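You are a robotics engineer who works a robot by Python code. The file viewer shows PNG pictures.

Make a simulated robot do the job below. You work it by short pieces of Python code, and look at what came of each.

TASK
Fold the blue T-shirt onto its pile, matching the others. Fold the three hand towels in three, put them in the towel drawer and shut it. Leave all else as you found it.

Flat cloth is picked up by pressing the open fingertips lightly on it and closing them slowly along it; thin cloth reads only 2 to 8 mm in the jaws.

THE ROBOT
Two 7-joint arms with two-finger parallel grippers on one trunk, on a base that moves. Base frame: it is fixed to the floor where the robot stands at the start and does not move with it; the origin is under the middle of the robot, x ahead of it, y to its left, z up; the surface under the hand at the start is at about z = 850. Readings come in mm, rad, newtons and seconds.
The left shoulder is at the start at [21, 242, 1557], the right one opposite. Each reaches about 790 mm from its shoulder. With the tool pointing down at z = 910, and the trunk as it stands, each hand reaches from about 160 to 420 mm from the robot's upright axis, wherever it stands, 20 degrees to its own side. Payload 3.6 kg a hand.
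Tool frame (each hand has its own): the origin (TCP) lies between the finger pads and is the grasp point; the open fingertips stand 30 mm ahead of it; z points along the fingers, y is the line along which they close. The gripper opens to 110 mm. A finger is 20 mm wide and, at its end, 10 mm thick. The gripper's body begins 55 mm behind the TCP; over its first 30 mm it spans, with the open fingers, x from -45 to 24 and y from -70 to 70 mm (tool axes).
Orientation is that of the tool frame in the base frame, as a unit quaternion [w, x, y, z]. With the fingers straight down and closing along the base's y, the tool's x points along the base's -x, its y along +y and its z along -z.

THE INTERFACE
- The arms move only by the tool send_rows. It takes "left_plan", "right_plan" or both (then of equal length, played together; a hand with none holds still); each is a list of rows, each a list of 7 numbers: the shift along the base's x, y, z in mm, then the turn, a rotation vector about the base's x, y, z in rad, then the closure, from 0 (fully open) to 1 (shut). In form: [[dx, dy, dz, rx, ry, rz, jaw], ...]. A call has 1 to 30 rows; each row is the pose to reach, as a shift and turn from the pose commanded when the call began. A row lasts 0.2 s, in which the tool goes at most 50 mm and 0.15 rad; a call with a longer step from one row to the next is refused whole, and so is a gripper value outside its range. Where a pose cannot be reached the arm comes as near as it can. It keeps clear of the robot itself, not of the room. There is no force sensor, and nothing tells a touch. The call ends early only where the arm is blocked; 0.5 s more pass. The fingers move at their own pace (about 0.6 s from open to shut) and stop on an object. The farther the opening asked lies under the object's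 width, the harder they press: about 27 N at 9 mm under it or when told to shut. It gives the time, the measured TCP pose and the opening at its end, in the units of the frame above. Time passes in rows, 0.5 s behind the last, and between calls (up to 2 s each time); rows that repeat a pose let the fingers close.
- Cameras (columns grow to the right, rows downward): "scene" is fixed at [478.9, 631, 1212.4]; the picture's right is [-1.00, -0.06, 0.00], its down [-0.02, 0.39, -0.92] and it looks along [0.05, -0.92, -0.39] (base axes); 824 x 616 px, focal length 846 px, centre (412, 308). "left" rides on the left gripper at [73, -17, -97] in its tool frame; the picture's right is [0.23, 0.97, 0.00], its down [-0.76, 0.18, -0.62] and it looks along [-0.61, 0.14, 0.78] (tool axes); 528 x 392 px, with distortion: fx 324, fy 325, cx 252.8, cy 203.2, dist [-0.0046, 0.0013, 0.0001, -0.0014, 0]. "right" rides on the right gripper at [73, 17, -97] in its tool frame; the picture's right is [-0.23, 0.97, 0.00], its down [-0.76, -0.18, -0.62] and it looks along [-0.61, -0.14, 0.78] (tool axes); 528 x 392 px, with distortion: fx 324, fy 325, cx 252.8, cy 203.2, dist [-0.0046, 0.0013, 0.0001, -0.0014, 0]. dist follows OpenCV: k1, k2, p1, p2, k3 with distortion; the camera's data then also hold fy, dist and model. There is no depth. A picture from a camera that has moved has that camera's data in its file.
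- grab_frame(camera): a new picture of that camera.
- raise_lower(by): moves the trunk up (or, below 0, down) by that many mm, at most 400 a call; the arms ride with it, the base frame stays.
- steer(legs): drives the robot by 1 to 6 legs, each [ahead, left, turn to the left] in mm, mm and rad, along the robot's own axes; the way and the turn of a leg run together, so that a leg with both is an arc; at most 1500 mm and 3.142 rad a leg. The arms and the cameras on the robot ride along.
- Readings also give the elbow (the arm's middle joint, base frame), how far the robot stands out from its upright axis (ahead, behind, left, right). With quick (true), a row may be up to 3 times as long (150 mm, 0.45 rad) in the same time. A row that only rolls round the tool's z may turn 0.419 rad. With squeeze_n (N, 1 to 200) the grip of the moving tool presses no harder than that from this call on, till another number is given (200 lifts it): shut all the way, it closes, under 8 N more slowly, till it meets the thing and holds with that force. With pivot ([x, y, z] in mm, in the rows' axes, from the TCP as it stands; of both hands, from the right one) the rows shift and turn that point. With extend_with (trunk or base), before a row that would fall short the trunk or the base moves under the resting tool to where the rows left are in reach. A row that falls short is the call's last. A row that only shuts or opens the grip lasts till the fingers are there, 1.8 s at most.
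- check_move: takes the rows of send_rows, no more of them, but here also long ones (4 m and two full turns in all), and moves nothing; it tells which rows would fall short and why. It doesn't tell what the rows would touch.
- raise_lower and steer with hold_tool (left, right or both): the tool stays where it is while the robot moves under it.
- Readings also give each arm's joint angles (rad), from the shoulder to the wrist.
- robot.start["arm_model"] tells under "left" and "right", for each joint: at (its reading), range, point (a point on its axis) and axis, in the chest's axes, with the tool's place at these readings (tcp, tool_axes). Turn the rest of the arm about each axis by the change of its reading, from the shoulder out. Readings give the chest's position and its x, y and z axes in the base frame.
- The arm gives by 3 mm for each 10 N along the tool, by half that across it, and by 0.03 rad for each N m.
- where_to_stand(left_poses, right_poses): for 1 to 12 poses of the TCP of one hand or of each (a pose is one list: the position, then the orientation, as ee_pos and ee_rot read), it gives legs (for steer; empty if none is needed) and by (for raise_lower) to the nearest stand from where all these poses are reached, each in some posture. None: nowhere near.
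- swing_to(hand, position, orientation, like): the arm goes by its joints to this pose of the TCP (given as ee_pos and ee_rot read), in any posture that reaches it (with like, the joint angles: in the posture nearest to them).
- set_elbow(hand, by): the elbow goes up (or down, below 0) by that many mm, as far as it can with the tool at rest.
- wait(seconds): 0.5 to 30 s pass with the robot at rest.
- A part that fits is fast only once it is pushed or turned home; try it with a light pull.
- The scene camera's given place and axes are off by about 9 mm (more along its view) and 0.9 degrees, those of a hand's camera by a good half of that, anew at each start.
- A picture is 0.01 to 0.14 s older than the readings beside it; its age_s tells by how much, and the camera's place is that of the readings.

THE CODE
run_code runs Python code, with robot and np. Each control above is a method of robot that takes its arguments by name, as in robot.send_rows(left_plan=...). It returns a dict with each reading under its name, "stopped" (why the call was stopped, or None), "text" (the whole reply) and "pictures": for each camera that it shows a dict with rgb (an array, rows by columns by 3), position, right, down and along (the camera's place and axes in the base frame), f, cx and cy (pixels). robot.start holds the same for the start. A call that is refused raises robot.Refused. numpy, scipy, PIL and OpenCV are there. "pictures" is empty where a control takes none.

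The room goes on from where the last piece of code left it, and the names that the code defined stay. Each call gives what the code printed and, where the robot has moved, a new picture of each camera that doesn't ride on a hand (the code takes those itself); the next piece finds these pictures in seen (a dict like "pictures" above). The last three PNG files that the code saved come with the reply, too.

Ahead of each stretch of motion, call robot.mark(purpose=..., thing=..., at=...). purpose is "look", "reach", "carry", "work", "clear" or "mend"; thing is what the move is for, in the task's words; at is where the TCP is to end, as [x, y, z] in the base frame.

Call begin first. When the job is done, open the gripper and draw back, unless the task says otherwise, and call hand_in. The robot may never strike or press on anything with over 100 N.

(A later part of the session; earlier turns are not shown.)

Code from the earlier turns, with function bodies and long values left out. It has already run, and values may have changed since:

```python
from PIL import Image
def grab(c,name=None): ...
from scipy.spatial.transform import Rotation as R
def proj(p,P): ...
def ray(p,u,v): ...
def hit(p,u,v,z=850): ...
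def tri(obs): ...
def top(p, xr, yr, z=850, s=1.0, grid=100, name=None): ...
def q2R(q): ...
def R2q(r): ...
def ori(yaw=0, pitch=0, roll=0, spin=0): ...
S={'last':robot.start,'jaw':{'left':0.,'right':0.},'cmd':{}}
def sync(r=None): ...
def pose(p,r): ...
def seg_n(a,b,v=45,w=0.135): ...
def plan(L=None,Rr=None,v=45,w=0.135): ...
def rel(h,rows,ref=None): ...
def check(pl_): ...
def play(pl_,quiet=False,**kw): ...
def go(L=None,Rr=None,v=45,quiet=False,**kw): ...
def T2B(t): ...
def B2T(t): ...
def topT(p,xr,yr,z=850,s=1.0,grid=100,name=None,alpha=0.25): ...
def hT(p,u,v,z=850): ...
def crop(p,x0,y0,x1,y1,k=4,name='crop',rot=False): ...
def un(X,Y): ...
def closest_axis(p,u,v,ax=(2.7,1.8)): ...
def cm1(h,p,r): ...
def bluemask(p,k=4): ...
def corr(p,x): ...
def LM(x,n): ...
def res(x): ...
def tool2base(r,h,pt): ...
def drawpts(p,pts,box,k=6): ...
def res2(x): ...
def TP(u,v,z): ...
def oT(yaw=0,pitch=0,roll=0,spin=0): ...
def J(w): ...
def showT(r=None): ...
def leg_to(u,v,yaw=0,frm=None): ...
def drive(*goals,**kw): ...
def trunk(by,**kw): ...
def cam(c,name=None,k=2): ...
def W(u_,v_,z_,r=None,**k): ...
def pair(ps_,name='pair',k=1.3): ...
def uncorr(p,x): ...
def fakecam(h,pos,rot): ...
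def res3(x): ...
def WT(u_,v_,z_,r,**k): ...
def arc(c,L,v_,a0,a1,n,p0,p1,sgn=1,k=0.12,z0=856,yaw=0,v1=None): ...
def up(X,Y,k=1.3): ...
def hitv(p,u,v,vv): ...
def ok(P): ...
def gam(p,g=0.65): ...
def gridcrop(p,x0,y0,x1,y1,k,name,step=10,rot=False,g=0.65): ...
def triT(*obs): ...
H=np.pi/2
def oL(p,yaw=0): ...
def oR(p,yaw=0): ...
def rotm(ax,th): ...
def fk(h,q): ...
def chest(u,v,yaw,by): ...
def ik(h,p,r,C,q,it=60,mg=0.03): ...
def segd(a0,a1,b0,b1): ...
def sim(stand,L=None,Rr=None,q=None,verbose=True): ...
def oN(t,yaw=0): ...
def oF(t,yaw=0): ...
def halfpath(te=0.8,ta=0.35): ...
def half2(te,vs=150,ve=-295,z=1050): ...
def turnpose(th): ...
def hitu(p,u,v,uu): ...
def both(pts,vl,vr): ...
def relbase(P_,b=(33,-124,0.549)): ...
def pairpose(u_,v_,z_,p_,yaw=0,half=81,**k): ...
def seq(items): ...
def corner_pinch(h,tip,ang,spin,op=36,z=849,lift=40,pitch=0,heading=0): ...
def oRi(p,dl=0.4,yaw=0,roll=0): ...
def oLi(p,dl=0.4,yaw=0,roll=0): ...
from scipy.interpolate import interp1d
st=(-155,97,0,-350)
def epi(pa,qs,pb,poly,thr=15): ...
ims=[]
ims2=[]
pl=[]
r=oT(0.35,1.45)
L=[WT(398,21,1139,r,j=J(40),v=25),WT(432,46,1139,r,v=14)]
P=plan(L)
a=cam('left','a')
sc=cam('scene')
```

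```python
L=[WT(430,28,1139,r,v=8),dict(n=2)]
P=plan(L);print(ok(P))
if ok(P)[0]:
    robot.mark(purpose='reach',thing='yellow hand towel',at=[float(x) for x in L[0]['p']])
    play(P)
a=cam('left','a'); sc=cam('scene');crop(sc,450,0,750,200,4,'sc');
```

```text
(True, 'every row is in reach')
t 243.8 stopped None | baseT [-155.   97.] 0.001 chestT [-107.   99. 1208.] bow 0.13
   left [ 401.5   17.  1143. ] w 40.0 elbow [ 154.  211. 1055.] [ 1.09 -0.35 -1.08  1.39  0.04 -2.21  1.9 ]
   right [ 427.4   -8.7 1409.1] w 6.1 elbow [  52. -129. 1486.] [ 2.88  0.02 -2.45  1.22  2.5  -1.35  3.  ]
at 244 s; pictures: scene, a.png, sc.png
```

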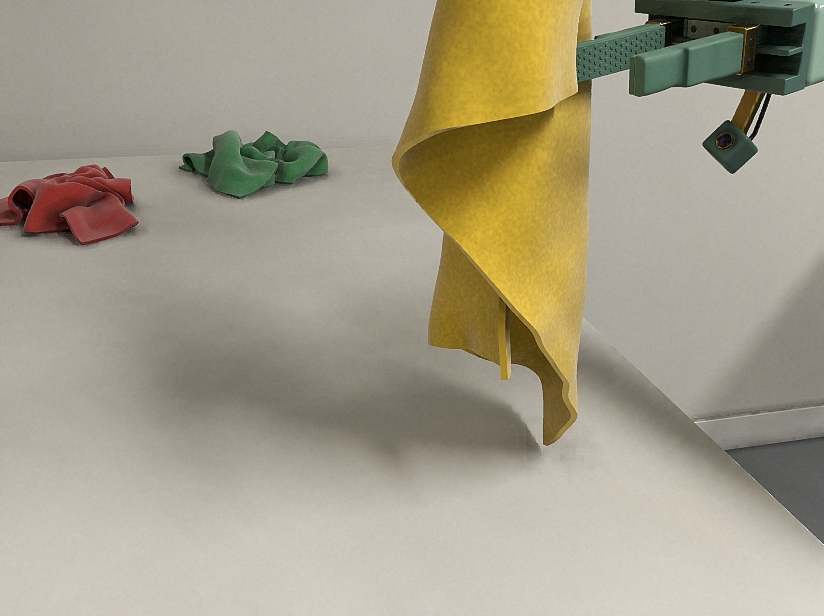

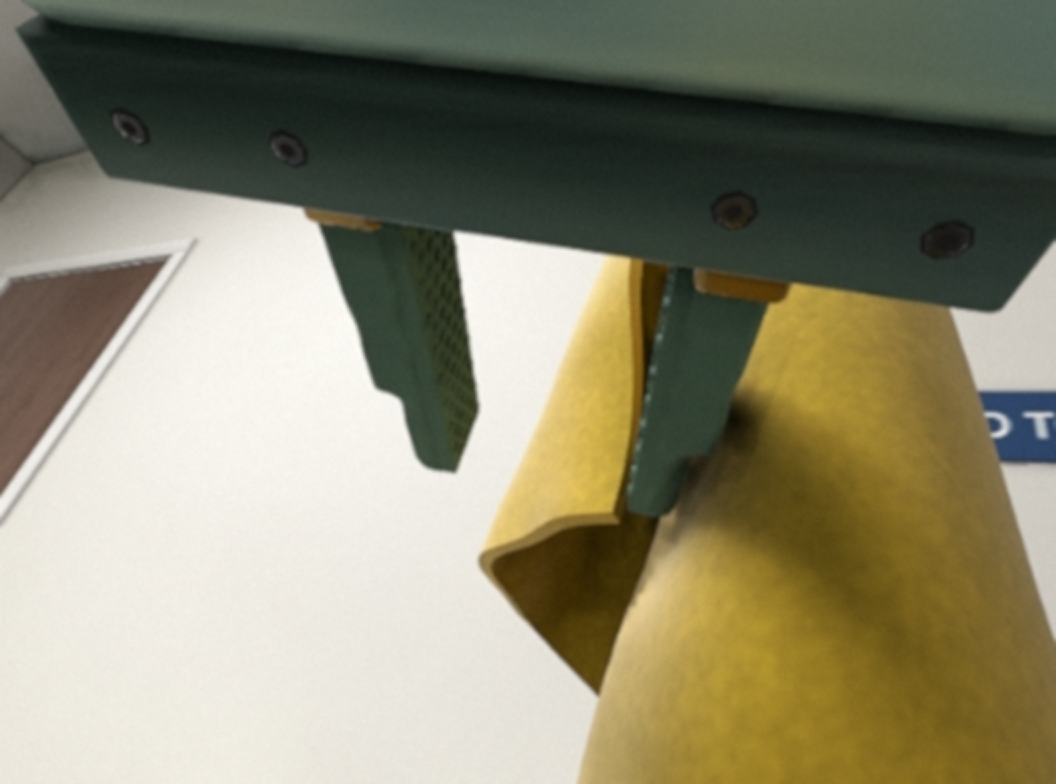

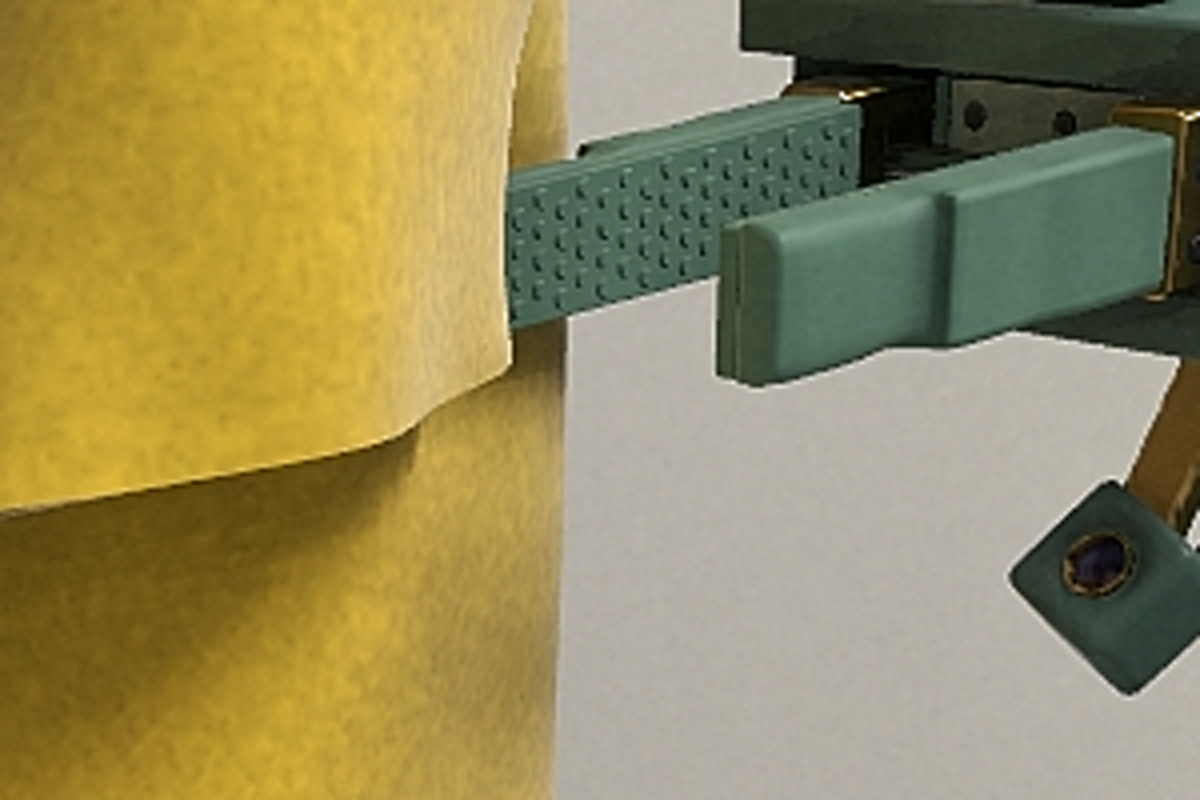

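```python
a=cam('left'); sc=cam('scene');crop(sc,450,0,750,200,4,'sc');gridcrop(a,150,60,330,260,4,'ga',10,True);
```

```text
at 246 s; pictures: sc.png, ga.png
```

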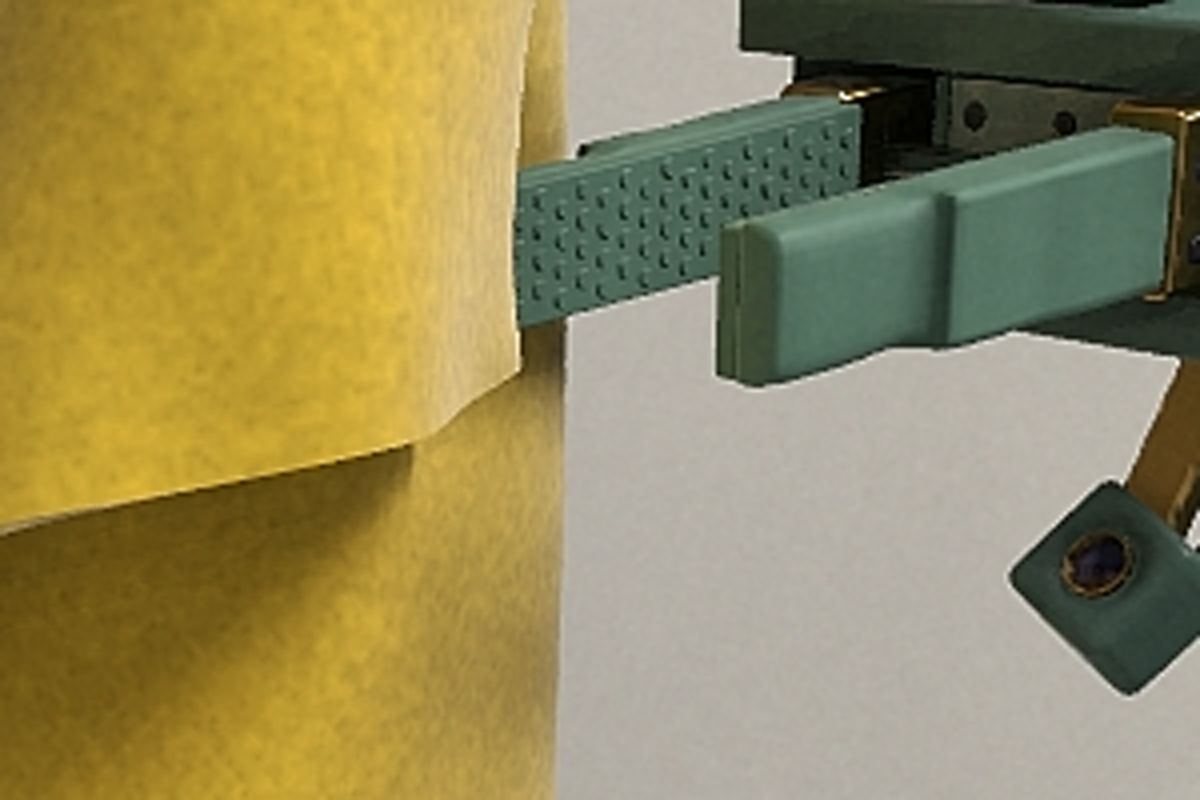

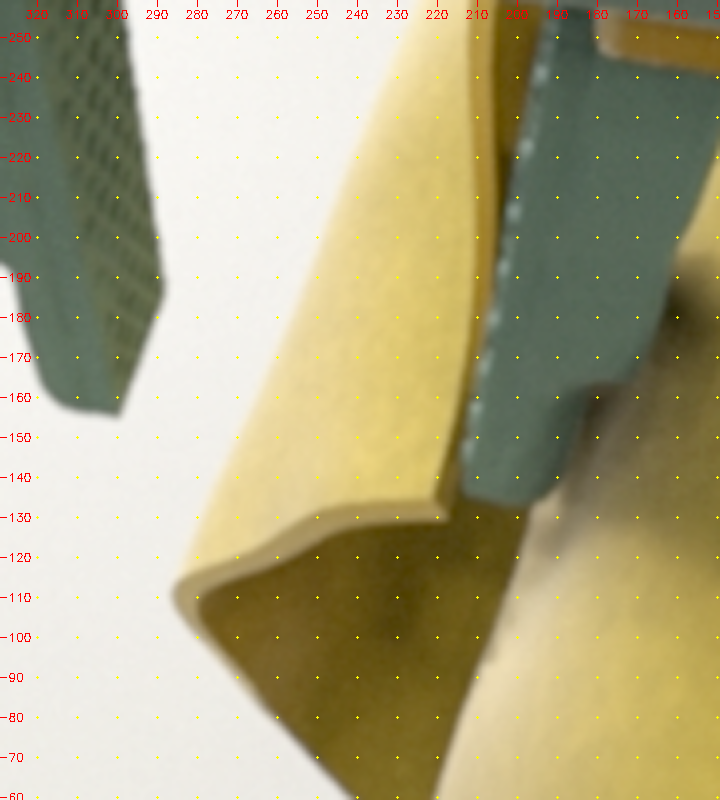

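```python
L=[WT(433,10,1138,r,v=12),WT(456,14,1138,r,v=14)]
P=plan(L);print(ok(P))
if ok(P)[0]:
    robot.mark(purpose='reach',thing='yellow hand towel',at=[float(x) for x in L[-1]['p']])
    play(P)
a=cam('left'); sc=cam('scene');crop(sc,420,0,720,200,4,'sc');gridcrop(a,150,60,330,260,4,'ga',10,True);
```

```text
(True, 'every row is in reach')
t 248.2 stopped None | baseT [-155.   97.] 0.001 chestT [-106.   99. 1208.] bow 0.13
   left [ 428.1    2.9 1141.3] w 40.0 elbow [ 161.  200. 1079.] [ 1.18 -0.38 -1.1   1.21  0.07 -2.12  1.94]
   right [ 427.8   -8.9 1408.9] w 6.1 elbow [  52. -129. 1486.] [ 2.88  0.02 -2.45  1.22  2.5  -1.35  3.  ]
at 248 s; pictures: scene, sc.png, ga.png
```

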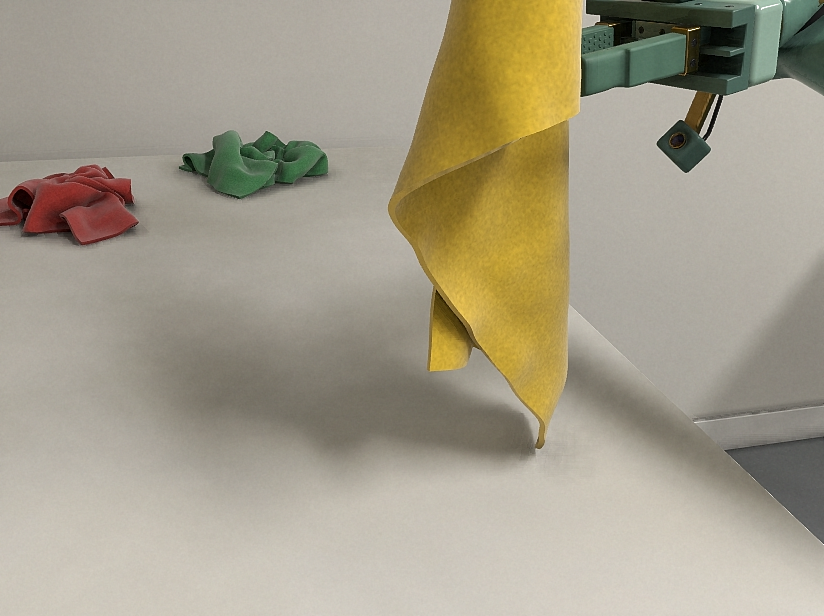

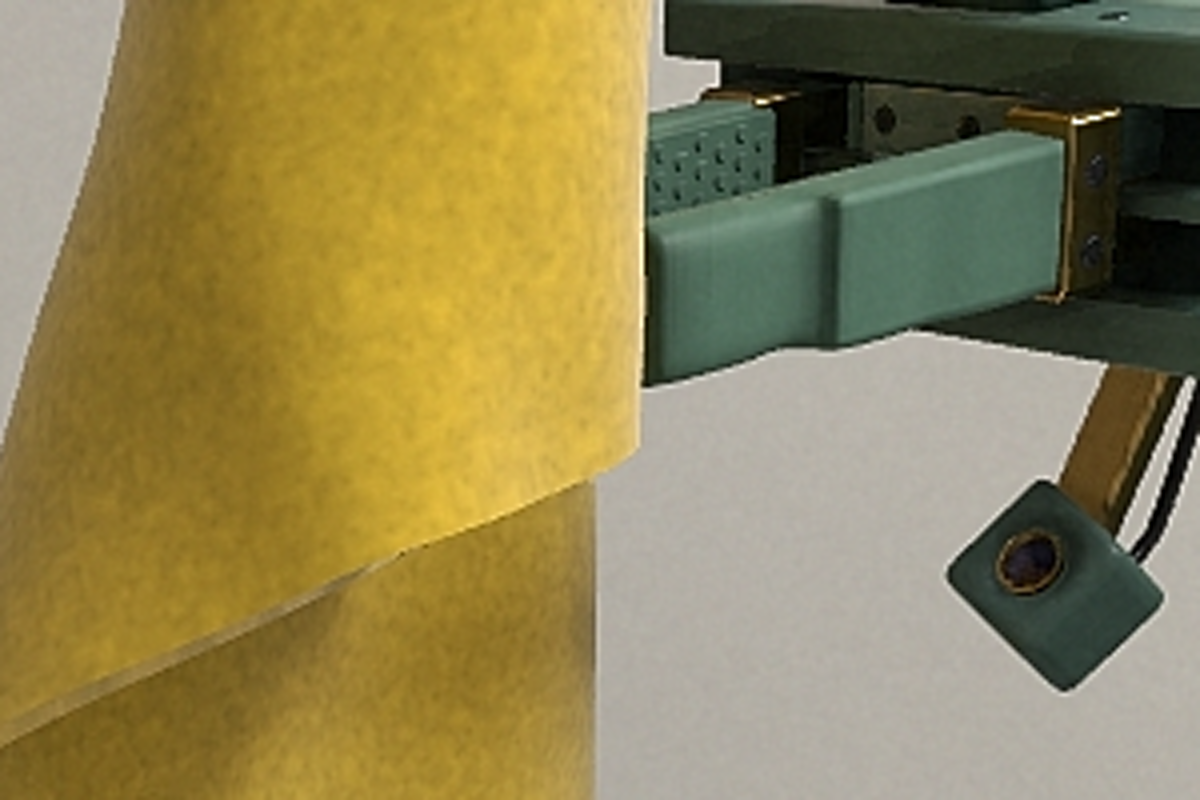

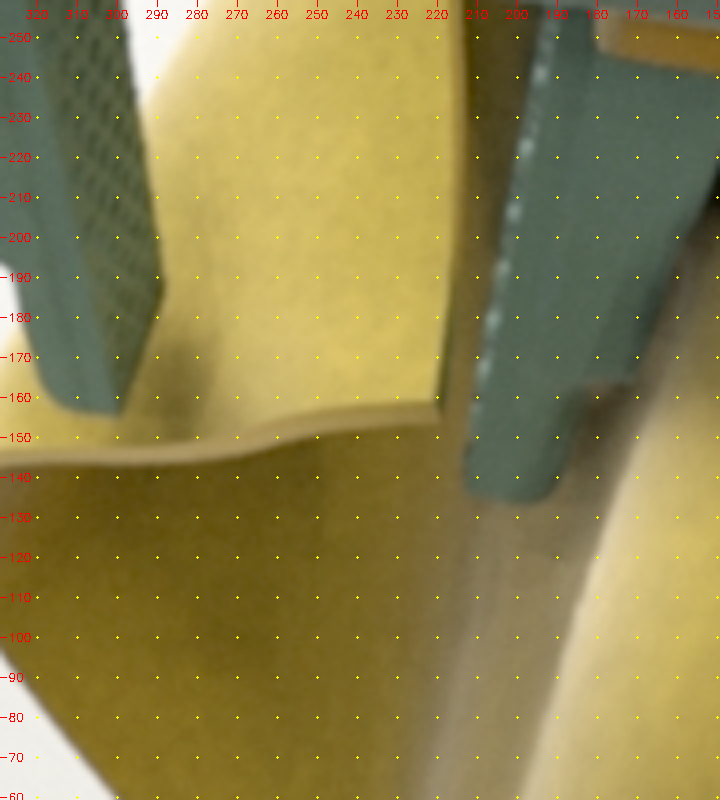

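```python
a=cam('left'); sc=cam('scene');crop(sc,420,0,720,200,3,'sc0');gridcrop(a,150,60,380,260,4,'ga0',10,True);
p0,r0=S['cmd']['left']
for px in [(220,157),(250,154),(280,146),(320,145)]:
    for z in (1124,1130):
        X=hit(a,*px,z);print(px,z,B2T(X).round(),r0.inv().apply(X-p0).round())
```

```text
(220, 157) 1124 [ 432.  -18. 1124.] [ 18. -22.  -2.]
(220, 157) 1130 [ 444.  -13. 1130.] [ 10. -22.  11.]
(250, 154) 1124 [ 436.   -5. 1124.] [ 17. -11.   7.]
(250, 154) 1130 [ 449.    2. 1130.] [ 9. -9. 20.]
(280, 146) 1124 [ 446.   14. 1124.] [15.  3. 22.]
(280, 146) 1130 [ 460.   22. 1130.] [ 7.  6. 38.]
(320, 145) 1124 [ 451.   38. 1124.] [14. 24. 35.]
(320, 145) 1130 [ 466.   50. 1130.] [ 5. 30. 52.]
at 250 s; pictures: sc0.png, ga0.png
```

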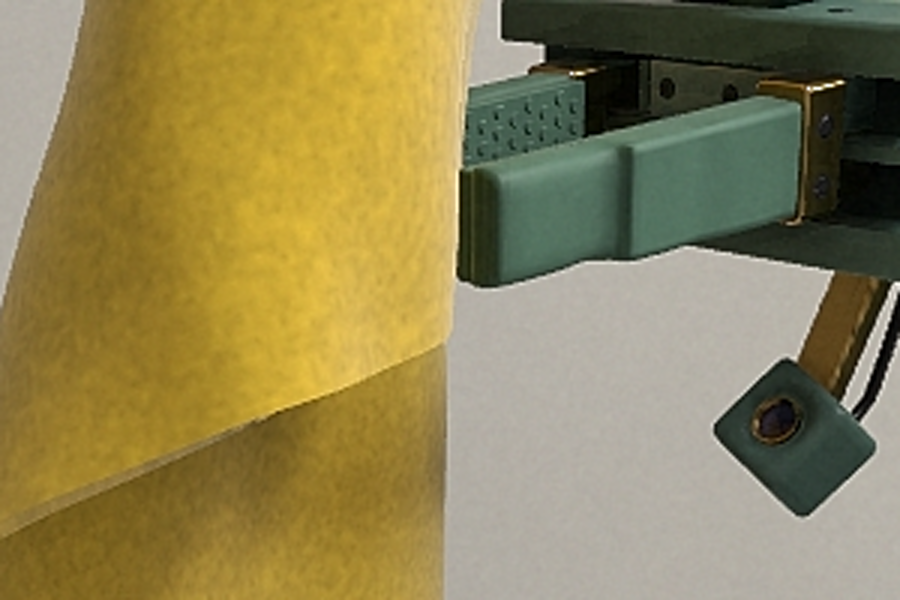

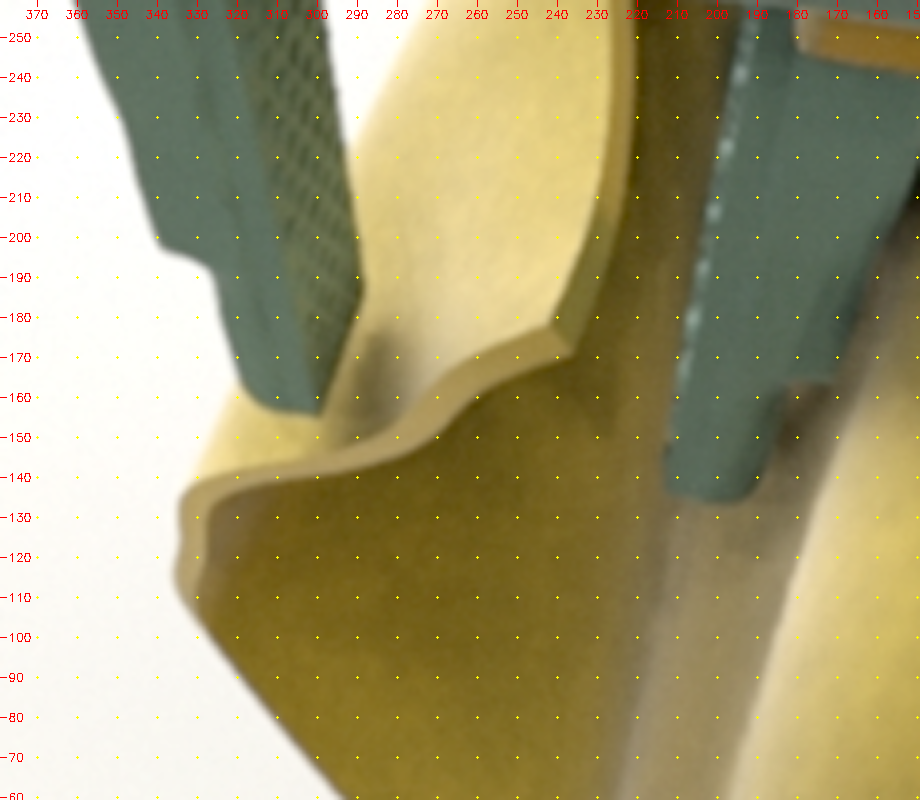

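```python
L=[WT(448,12,1137,r,j=1,n=6),dict(n=1)]
robot.mark(purpose='reach',thing='yellow hand towel',at=[float(x) for x in L[0]['p']])
go(L)
a=cam('left','a'); sc=cam('scene');crop(sc,420,0,720,200,3,'sc0')
from scipy.spatial.transform import Slerp
def mix(r0,r1,t): return R.from_rotvec(t*(r1*r0.inv()).as_rotvec())*r0
rl1=oL(1.0);rr0=S['cmd']['right'][1];rr1=oRi(0.9,0.3,0,0.4)
L=[];Rr=[]
for t in (0.33,0.66,1.0):
    an=0.1+t*(H-0.1);u_=450+t*50;zr=1390-10*t
    L.append(WT(u_+8*t,-15+245*np.sin(an),zr-245*np.cos(an),mix(r,rl1,t)));Rr.append(WT(u_,-15,zr,mix(rr0,rr1,t)))
P=plan(L,Rr,v=35);print(ok(P),len(P['left']))
sim(st,L,Rr);
```

```text
t 252.1 stopped None | baseT [-155.   97.] 0.001 chestT [-107.   99. 1208.] bow 0.13
   left [ 419.4    0.4 1140.9] w 3.2 elbow [ 159.  199. 1074.] [ 1.16 -0.39 -1.1   1.23  0.06 -2.14  1.94]
   right [ 427.4   -8.9 1409.1] w 6.1 elbow [  52. -129. 1486.] [ 2.88  0.02 -2.45  1.22  2.5  -1.35  3.  ]
(True, 'every row is in reach') 15
0  l e  0 q[ 1.3  0.1 -1.   1.8  0.5 -2.1  1.3] el[ 203.  333. 1085.] r e  0 q[ 2.8  0.2 -2.4  1.3  2.4 -1.1  2.8] el[  62. -178. 1478.] gap 245
1  l e  0 q[ 1.5  0.3 -0.9  1.8  1.  -2.1  0.6] el[ 215.  414. 1169.] r e  1 q[ 2.7  0.3 -2.2  1.3  2.3 -1.   2.5] el[  83. -224. 1456.] gap 247
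2  l e  0 q[ 1.9  0.2 -0.8  1.3  1.4 -2.1 -0.2] el[ 210.  394. 1288.] r e  0 q[ 2.6  0.4 -2.1  1.2  2.4 -1.   2.1] el[ 112. -255. 1421.] gap 257
at 253 s; pictures: scene, a.png, sc0.png
```

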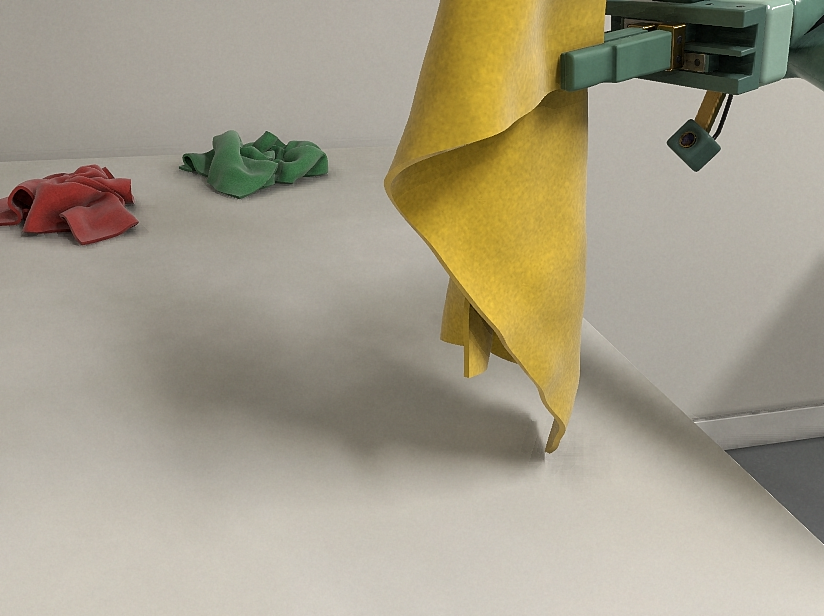

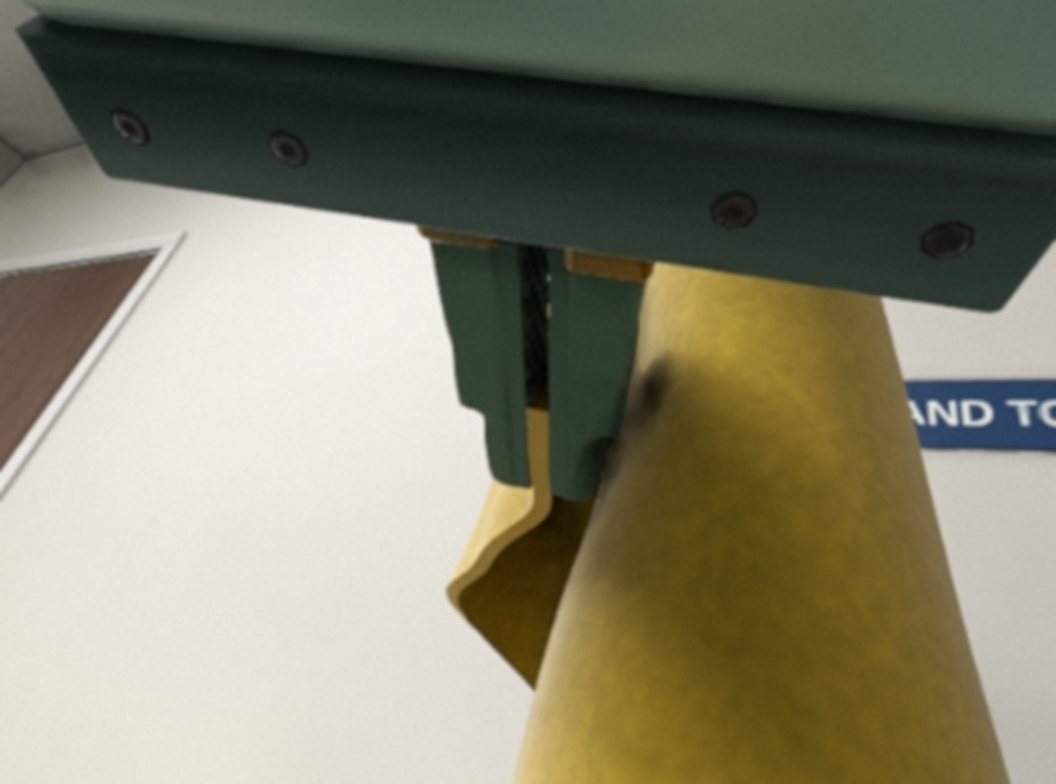

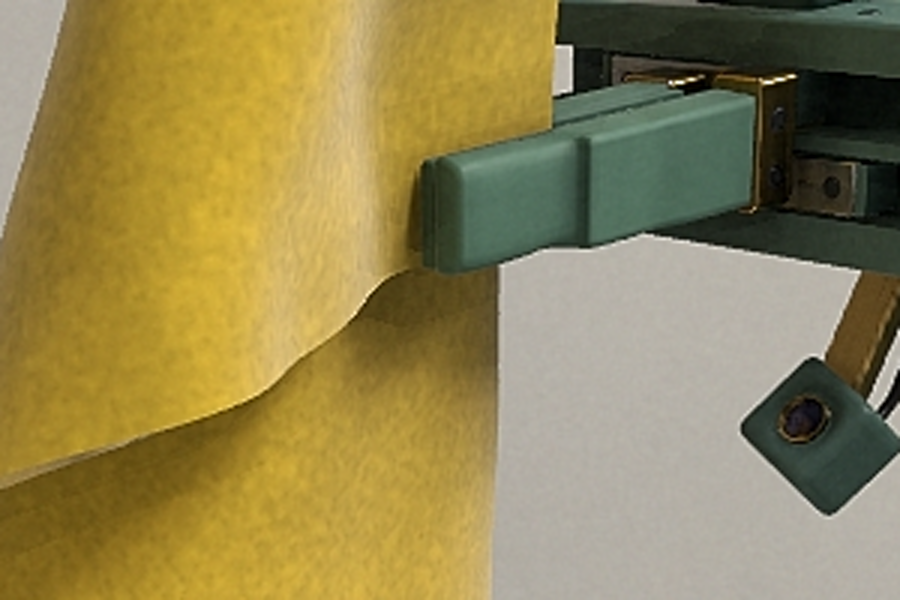

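```python
robot.mark(purpose='work',thing='yellow hand towel',at=[float(x) for x in L[-1]['p']])
play(P)
a=cam('left','a'); b=cam('right','b')
```

```text
t 256.4 stopped None | baseT [-155.   97.] 0.001 chestT [-107.   99. 1208.] bow 0.13
   left [ 482.4  229.7 1396.5] w 3.1 elbow [ 209.  393. 1288.] [ 1.9   0.23 -0.81  1.28  1.41 -2.13 -0.17]
   right [ 478.2  -27.9 1397.5] w 6.1 elbow [ 122. -264. 1405.] [ 2.49  0.49 -1.89  1.23  2.26 -1.09  2.14]
at 257 s; pictures: scene, a.png, b.png
```

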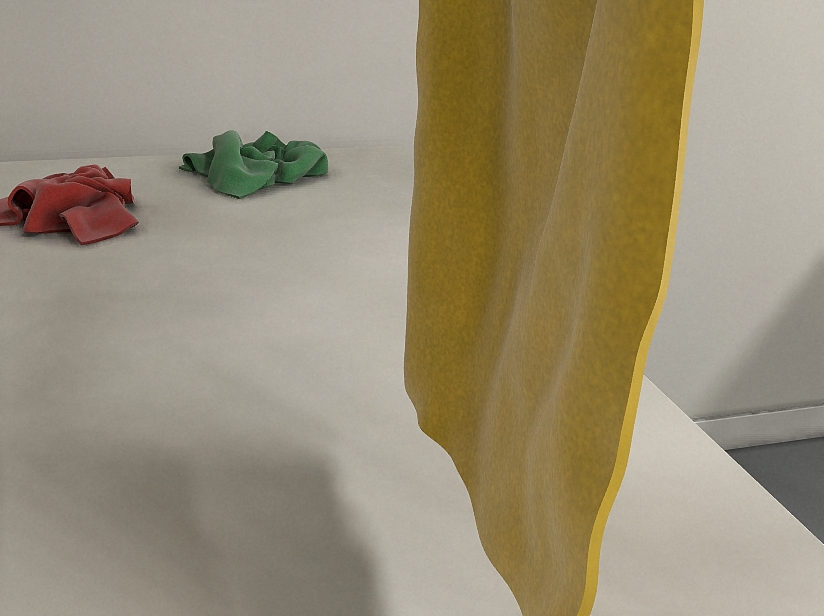

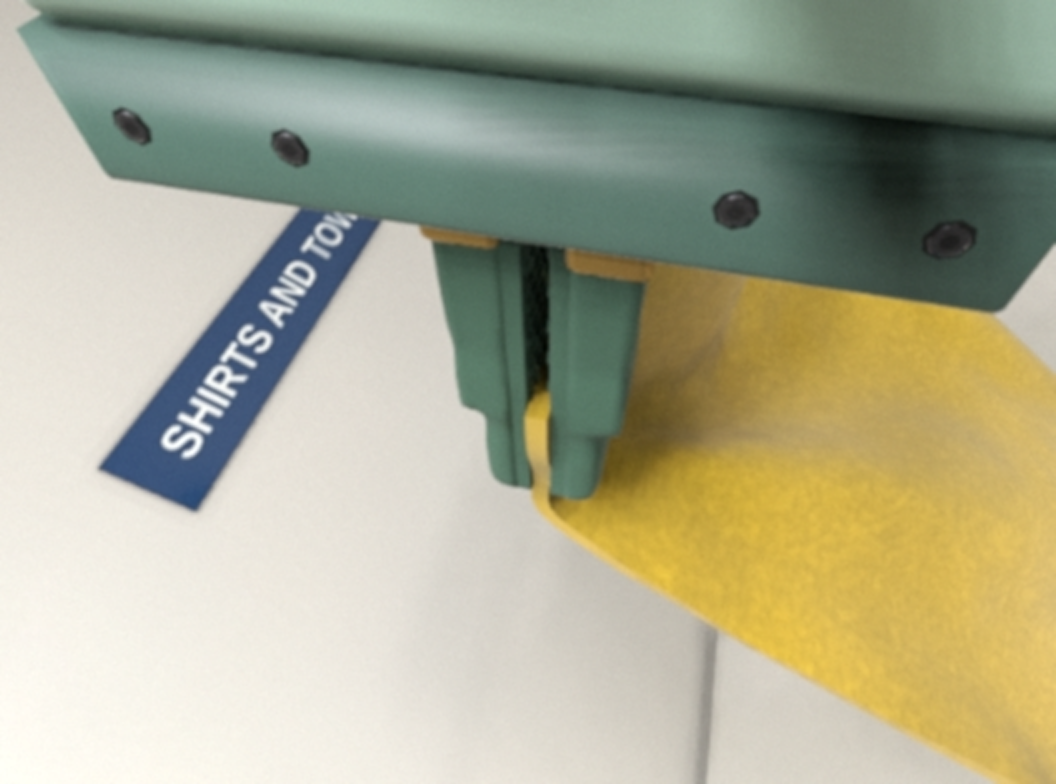

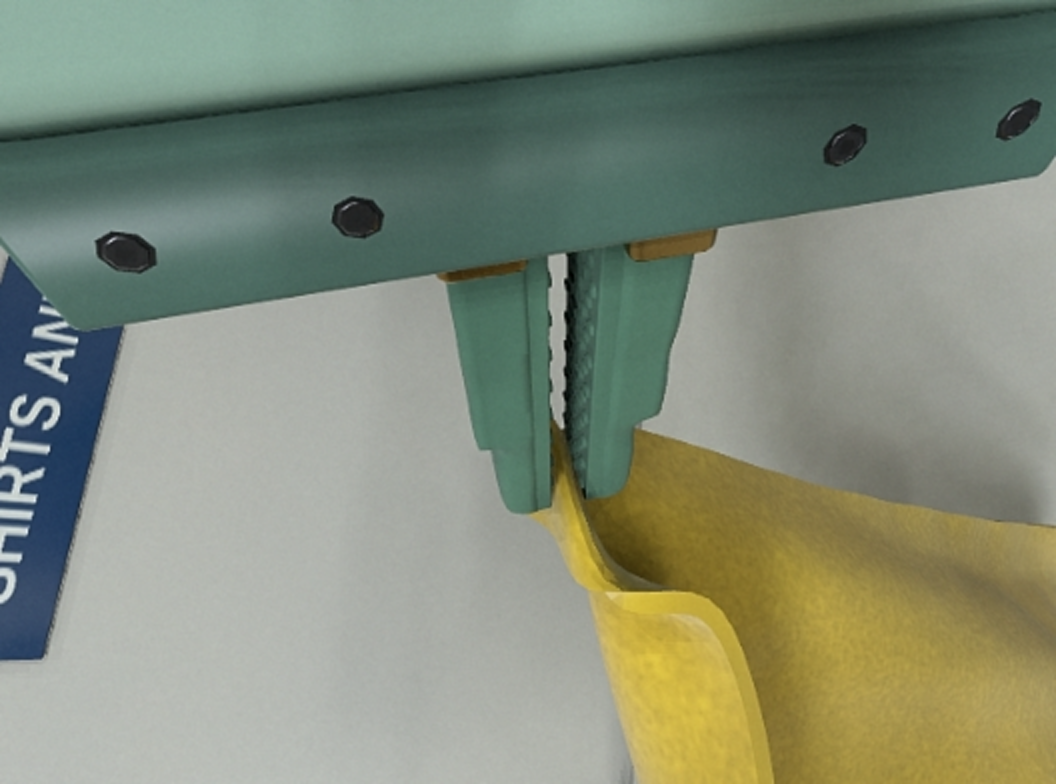

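```python
sc=cam('scene','sc',1)
print(hitv(sc,418,428,-25),hitv(sc,405,385,-25),hitv(sc,420,0,-25))
def pp(u,z,p,half=135,vc=110,roll=0.4,dl=0.3,**k):
    return WT(u,vc+half,z,oL(p),**k),WT(u,vc-half,z,oRi(p,dl,0,roll),**k)
path=[pp(640,1350,0.9),pp(600,1290,0.8),pp(500,1200,0.6),pp(400,1110,0.4),pp(315,1025,0.1),pp(330,990,-0.2),pp(400,950,-0.5),pp(465,885,-0.7)]
for stn in [(-40,100,0,-350),(-40,100,0,-250),(0,100,0,-250)]:
    print(stn);sim(stn,[x[0] for x in path],[x[1] for x in path]);
```

```text
[513. -25. 898.] [522. -25. 933.] [ 514.  -25. 1176.]
(-40, 100, 0, -350)
0  l e  0 q[ 1.9  0.2 -0.8  1.2  1.4 -2.1 -0.2] el[ 328.  393. 1280.] r e  0 q[ 2.4  0.5 -1.9  1.2  2.2 -1.   2.1] el[ 252. -264. 1387.] gap 282
1  l e  0 q[ 1.8  0.3 -0.8  1.5  1.7 -2.4  0. ] el[ 330.  419. 1241.] r e  0 q[ 2.4  0.6 -2.   1.5  2.2 -1.   2.2] el[ 237. -295. 1382.] gap 282
2  l e  1 q[ 1.7  0.5 -1.   1.9  2.1 -2.5  0.5] el[ 309.  479. 1225.] r e  0 q[ 2.5  0.8 -2.1  1.9  2.1 -1.   2.5] el[ 204. -336. 1376.] gap 282
3  l e  0 q[ 1.7  0.7 -1.1  2.2  2.3 -2.4  0.8] el[ 290.  514. 1209.] r e  0 q[ 2.6  0.8 -2.2  2.3  2.  -0.9  2.7] el[ 189. -360. 1363.] gap 282
4  l e  0 q[ 1.5  0.7 -1.2  2.4  2.4 -2.3  0.9] el[ 281.  524. 1169.] r e  0 q[ 2.4  0.9 -2.3  2.4  2.  -0.9  2.8] el[ 206. -363. 1338.] gap 282
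5  l e  0 q[ 1.4  0.7 -1.2  2.1  2.5 -2.3  0.7] el[ 284.  513. 1143.] r e  0 q[ 2.2  0.8 -2.3  2.1  2.4 -1.   2.5] el[ 245. -342. 1310.] gap 282
6  l e  0 q[ 1.4  0.5 -1.3  1.4  2.7 -2.5  0.4] el[ 310.  458. 1131.] r e  0 q[ 1.8  0.6 -2.   1.5  2.8 -1.5  2.5] el[ 298. -300. 1220.] gap 282
7  l e  3 q[ 1.4 -0.1 -1.3  0.2  2.6 -2.7 -0.1] el[ 328.  292. 1127.] r e  0 q[ 1.4  0.2 -1.4  0.6  2.8 -2.3  2.7] el[ 323. -183. 1107.] gap 282
(-40, 100, 0, -250)
0  l e  0 q[ 1.6  0.3 -0.9  1.3  1.3 -1.9 -0.3] el[ 308.  414. 1314.] r e  0 q[ 2.2  0.5 -2.   1.3  2.  -0.8  2.1] el[ 244. -276. 1454.] gap 282
1  l e  0 q[ 1.5  0.4 -0.9  1.5  1.4 -2.1 -0.1] el[ 300.  436. 1278.] r e  0 q[ 2.2  0.6 -2.1  1.6  1.9 -0.7  2.3] el[ 233. -296. 1451.] gap 282
2  l e  0 q[ 1.3  0.5 -0.9  1.9  1.7 -2.3  0.3] el[ 277.  478. 1240.] r e  0 q[ 2.3  0.7 -2.2  1.9  1.8 -0.7  2.6] el[ 211. -326. 1451.] gap 282
3  l e  1 q[ 1.2  0.6 -1.1  2.2  1.9 -2.4  0.6] el[ 251.  508. 1211.] r e  0 q[ 2.3  0.8 -2.4  2.2  1.5 -0.7  2.9] el[ 209. -340. 1434.] gap 282
4  l e  0 q[ 1.1  0.7 -1.2  2.2  2.  -2.3  0.7] el[ 226.  518. 1174.] r e  1 q[ 2.1  0.7 -2.4  2.3  1.6 -0.6  2.9] el[ 231. -335. 1398.] gap 282
5  l e  1 q[ 1.   0.6 -1.2  1.9  2.2 -2.3  0.5] el[ 236.  497. 1166.] r e  0 q[ 1.9  0.7 -2.4  1.9  2.3 -0.8  2.3] el[ 258. -315. 1360.] gap 282
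6  l e  0 q[ 1.1  0.3 -1.2  1.1  2.3 -2.5  0.2] el[ 273.  417. 1167.] r e  0 q[ 1.5  0.5 -2.   1.2  2.8 -1.5  2.3] el[ 290. -261. 1263.] gap 282
7  l e 92 q[ 1.   0.2 -1.   0.8  2.2 -2.6  0. ] el[ 267.  376. 1140.] r e 62 q[ 1.3  0.2 -1.7  0.6  2.8 -1.9  2.3] el[ 289. -190. 1189.] gap 282
(0, 100, 0, -250)
0  l e  0 q[ 1.6  0.4 -0.8  1.5  1.4 -2.1 -0.1] el[ 343.  433. 1305.] r e  0 q[ 2.3  0.6 -2.1  1.5  1.9 -0.7  2.3] el[ 260. -298. 1469.] gap 282
1  l e  0 q[ 1.5  0.4 -0.9  1.7  1.5 -2.2  0.1] el[ 334.  454. 1274.] r e  0 q[ 2.3  0.7 -2.1  1.7  1.8 -0.7  2.4] el[ 251. -314. 1464.] gap 282
2  l e  0 q[ 1.4  0.6 -1.   2.1  1.9 -2.4  0.5] el[ 311.  495. 1251.] r e  0 q[ 2.4  0.8 -2.3  2.1  1.7 -0.7  2.7] el[ 233. -339. 1458.] gap 282
3  l e  0 q[ 1.3  0.7 -1.1  2.3  2.  -2.4  0.8] el[ 288.  519. 1223.] r e 27 q[ 2.4  0.7 -2.5  2.3  1.7 -0.5  2.7] el[ 228. -336. 1467.] gap 282
4  l e  0 q[ 1.1  0.7 -1.2  2.4  2.  -2.3  0.8] el[ 263.  525. 1178.] r e 31 q[ 2.2  0.8 -2.5  2.3  1.7 -0.5  2.7] el[ 259. -343. 1411.] gap 282
5  l e  0 q[ 1.   0.7 -1.2  2.1  2.2 -2.3  0.6] el[ 266.  511. 1165.] r e  0 q[ 2.   0.7 -2.5  2.1  2.2 -0.7  2.4] el[ 293. -316. 1377.] gap 282
6  l e  0 q[ 1.1  0.4 -1.2  1.4  2.4 -2.4  0.3] el[ 299.  448. 1160.] r e  0 q[ 1.6  0.6 -2.1  1.4  2.7 -1.3  2.3] el[ 321. -284. 1279.] gap 282
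7  l e 30 q[ 1.1  0.1 -1.2  0.5  2.2 -2.4 -0.2] el[ 321.  333. 1163.] r e 12 q[ 1.2  0.1 -1.6  0.2  2.8 -2.1  2.3] el[ 325. -134. 1171.] gap 282
at 259 s; pictures: sc.png
```

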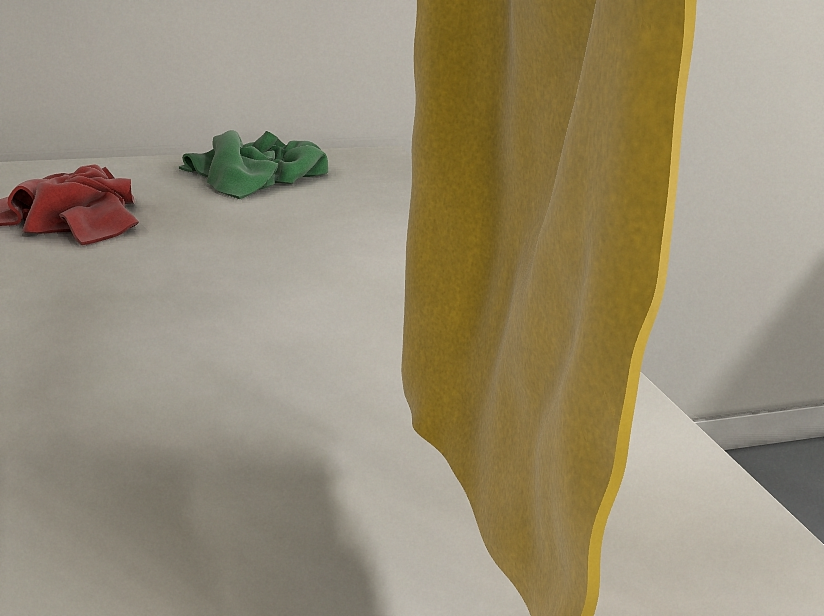

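```python
robot.mark(purpose='carry',thing='yellow hand towel',at=[float(x) for x in TP(650,220,1380)])
drive((-15,75,0))
def pp(u,z,p,half=135,vc=85,roll=0.4,dl=0.3,dzl=-10,dul=0,**k):
    return WT(u+dul,vc+half,z+dzl,oL(p),**k),WT(u,vc-half,z,oRi(p,dl,0,roll),**k)
path=[pp(685,1362,0.9,v=25),pp(660,1325,0.85,v=20),pp(600,1268,0.8,v=30),pp(500,1175,0.6,v=35),pp(410,1095,0.35,v=35),pp(340,1025,0.1,v=30)]
P=plan([x[0] for x in path],[x[1] for x in path]);o=ok(P);print(o,len(P['left']))
if o[0]:
    robot.mark(purpose='work',thing='yellow hand towel',at=[float(x) for x in path[-1][0]['p']])
    play(P)
a=cam('left','a'); b=cam('right','b')
```

```text
t 261.9 stopped None | baseT [-12.  78.] 0.007 chestT [  35.   77. 1208.] bow 0.13
   left [ 624.4  207.9 1395.8] w 3.1 elbow [ 351.  371. 1288.] [ 1.9   0.23 -0.81  1.28  1.41 -2.13 -0.17]
   right [ 619.9  -49.3 1397.2] w 6.1 elbow [ 264. -286. 1405.] [ 2.49  0.49 -1.9   1.23  2.26 -1.09  2.14]
(True, 'every row is in reach') 20
t 266.3 stopped None | baseT [-12.  78.] 0.007 chestT [  34.   78. 1209.] bow 0.129
   left [ 335.4  220.3 1045.4] w 3.1 elbow [ 305.  503. 1176.] [ 1.54  0.72 -1.3   2.37  2.3  -2.22  0.83]
   right [ 335.8  -61.3 1053. ] w 6.1 elbow [ 230. -387. 1338.] [ 2.43  0.87 -2.3   2.42  2.01 -0.87  2.83]
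at 267 s; pictures: scene, a.png, b.png
```

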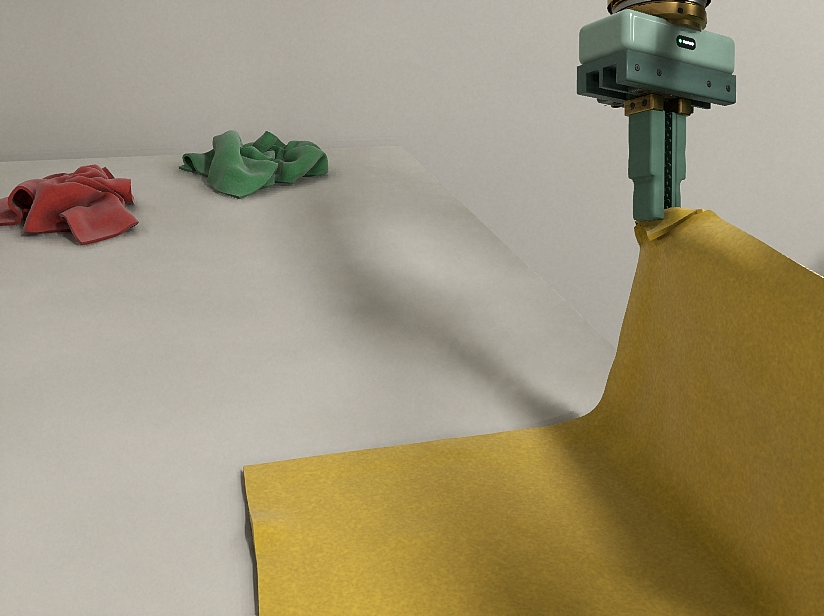

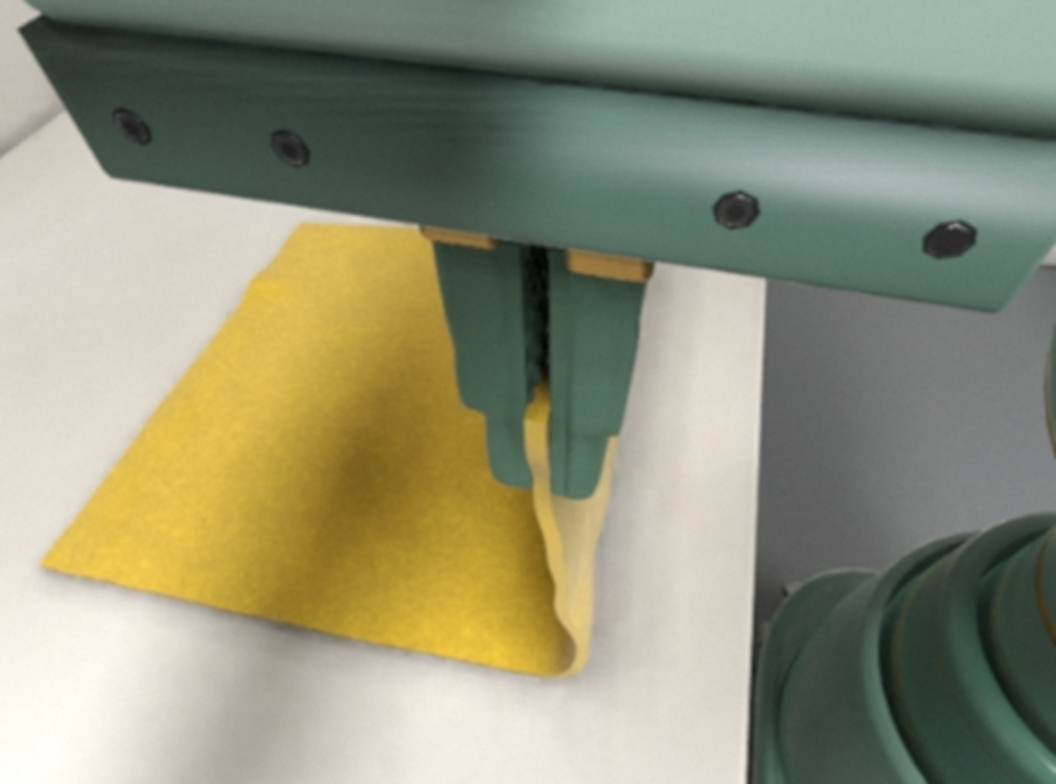

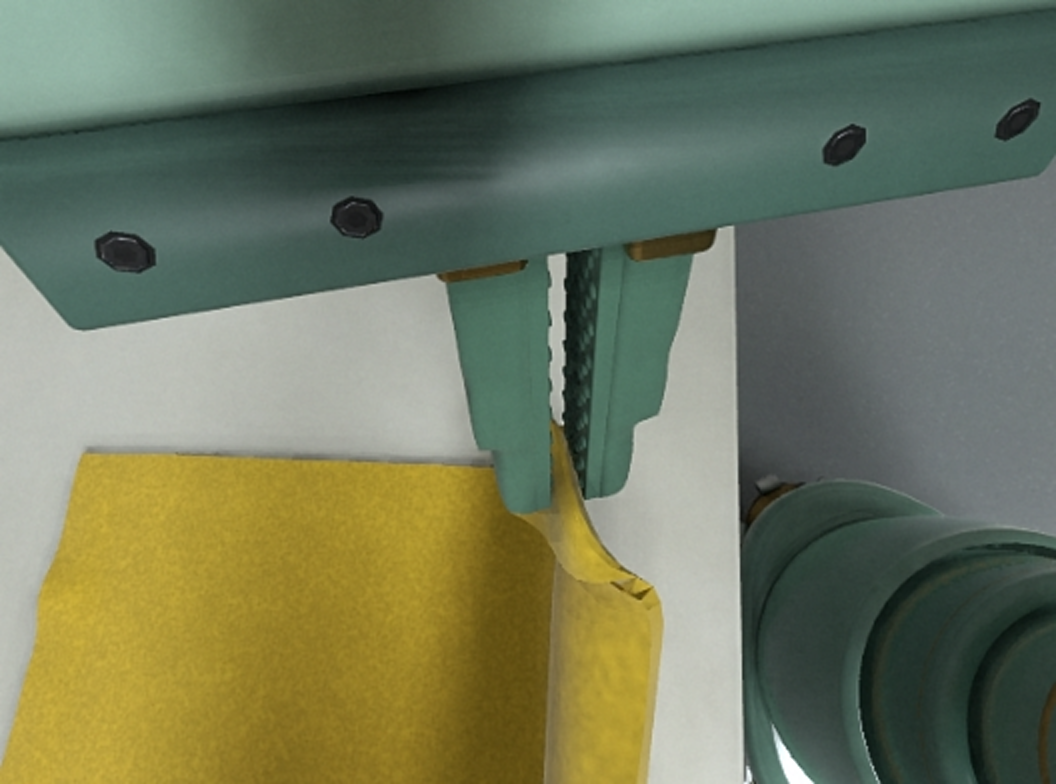

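```python
sc=cam('scene')
print('far left',hT(a,*un(41,565),854),'far right',hT(a,*un(301,224),854),hT(b,*un(83,453),854),hT(sc,243,466,854))
print('left edge',hT(a,*un(300,626),854),hT(a,*un(540,675),856),'right edge',hT(b,*un(300,458),854),hT(b,*un(490,466),854),hT(sc,560,422,854))
print('far edge',hT(a,*un(150,410),854),hT(a,*un(250,285),854),hT(sc,258,600,854))
print('right edge up',[hitv(sc,*q,-62) for q in [(560,422),(590,413),(603,398),(620,345),(640,248),(635,225)]])
print('left edge up',[hitv(a,*un(*q),236) for q in [(540,675),(570,672),(580,650),(560,600),(540,500),(535,410)]])
crop(sc,580,160,760,280,6,'sc0');
```

```text
far left [618.7 230.4 854. ] far right [614.2 -53.4 854. ] [635.6 -72.9 854. ] [631.6 -73.4 854. ]
left edge [467.3 231.  854. ] [352.2 229.  856. ] right edge [503.1 -75.2 854. ] [397.8 -75.1 854. ] [381.9 -75.7 854. ]
far edge [623.  130.5 854. ] [618.6  17.4 854. ] [632.1  66.3 854. ]
right edge up [array([388., -62., 863.]), array([364., -62., 868.]), array([354., -62., 880.]), array([345., -62., 925.]), array([ 338.,  -62., 1003.]), array([ 344.,  -62., 1021.])]
left edge up [array([348., 236., 885.]), array([335., 236., 898.]), array([330., 236., 927.]), array([333., 236., 969.]), array([ 333.,  236., 1026.]), array([ 331.,  236., 1058.])]
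at 267 s; pictures: sc0.png
```

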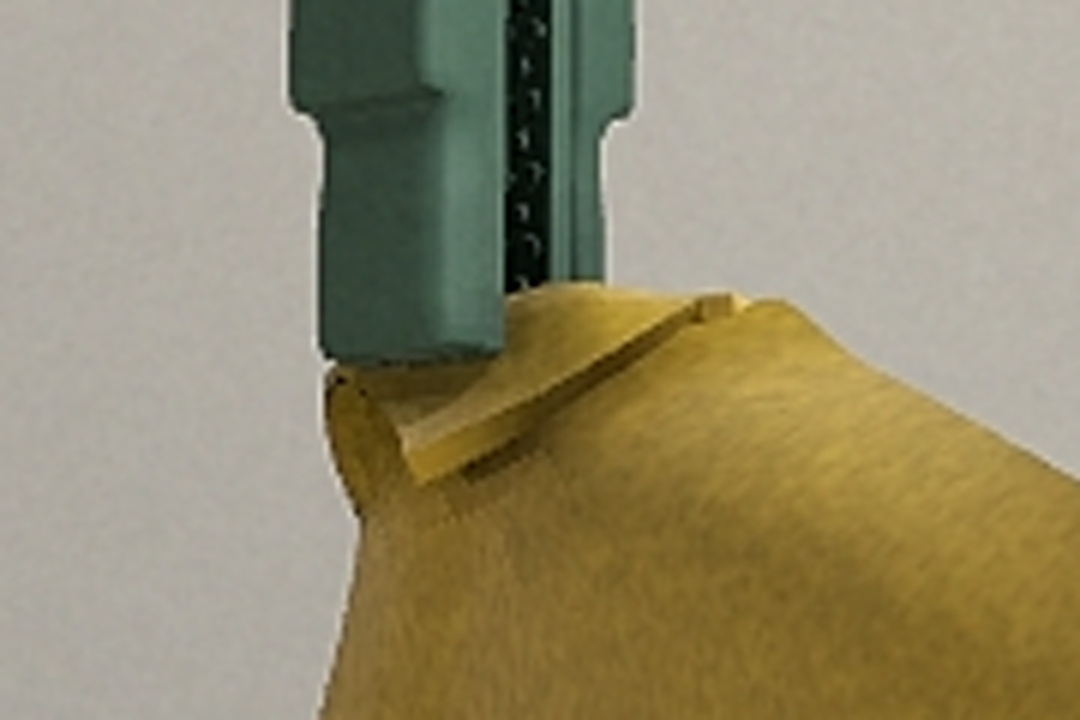

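```python
def pq(u,z,p,vl=218,vr=-50,roll=0.4,dl=0.3,dzl=0,dul=0,**k):
    return WT(u+dul,vl,z+dzl,oL(p),**k),WT(u,vr,z,oRi(p,dl,0,roll),**k)
path=[pq(318,992,-0.12,dzl=-4,v=22),pq(332,970,-0.3,v=22),pq(372,950,-0.5,v=25),pq(402,920,-0.65,dzl=-5,v=25),pq(420,890,-0.75,dzl=-18,dul=4,v=18)]
P=plan([x[0] for x in path],[x[1] for x in path]);o=ok(P);print(o,len(P['left']))
if o[0]:
    robot.mark(purpose='work',thing='yellow hand towel',at=[float(x) for x in path[-1][0]['p']])
    play(P)
a=cam('left','a'); b=cam('right','b')
```

```text
(True, 'every row is in reach') 13
t 270.2 stopped None | baseT [-12.  78.] 0.007 chestT [  34.   78. 1208.] bow 0.129
   left [442.9 218.6 894.5] w 3.1 elbow [ 341.  381. 1097.] [ 1.33  0.29 -1.46  0.99  2.78 -2.53  0.2 ]
   right [438.  -61.6 910.3] w 4.0 elbow [ 331. -292. 1133.] [ 1.45  0.52 -1.71  1.19  2.86 -1.9   2.62]
at 270 s; pictures: scene, a.png, b.png
```

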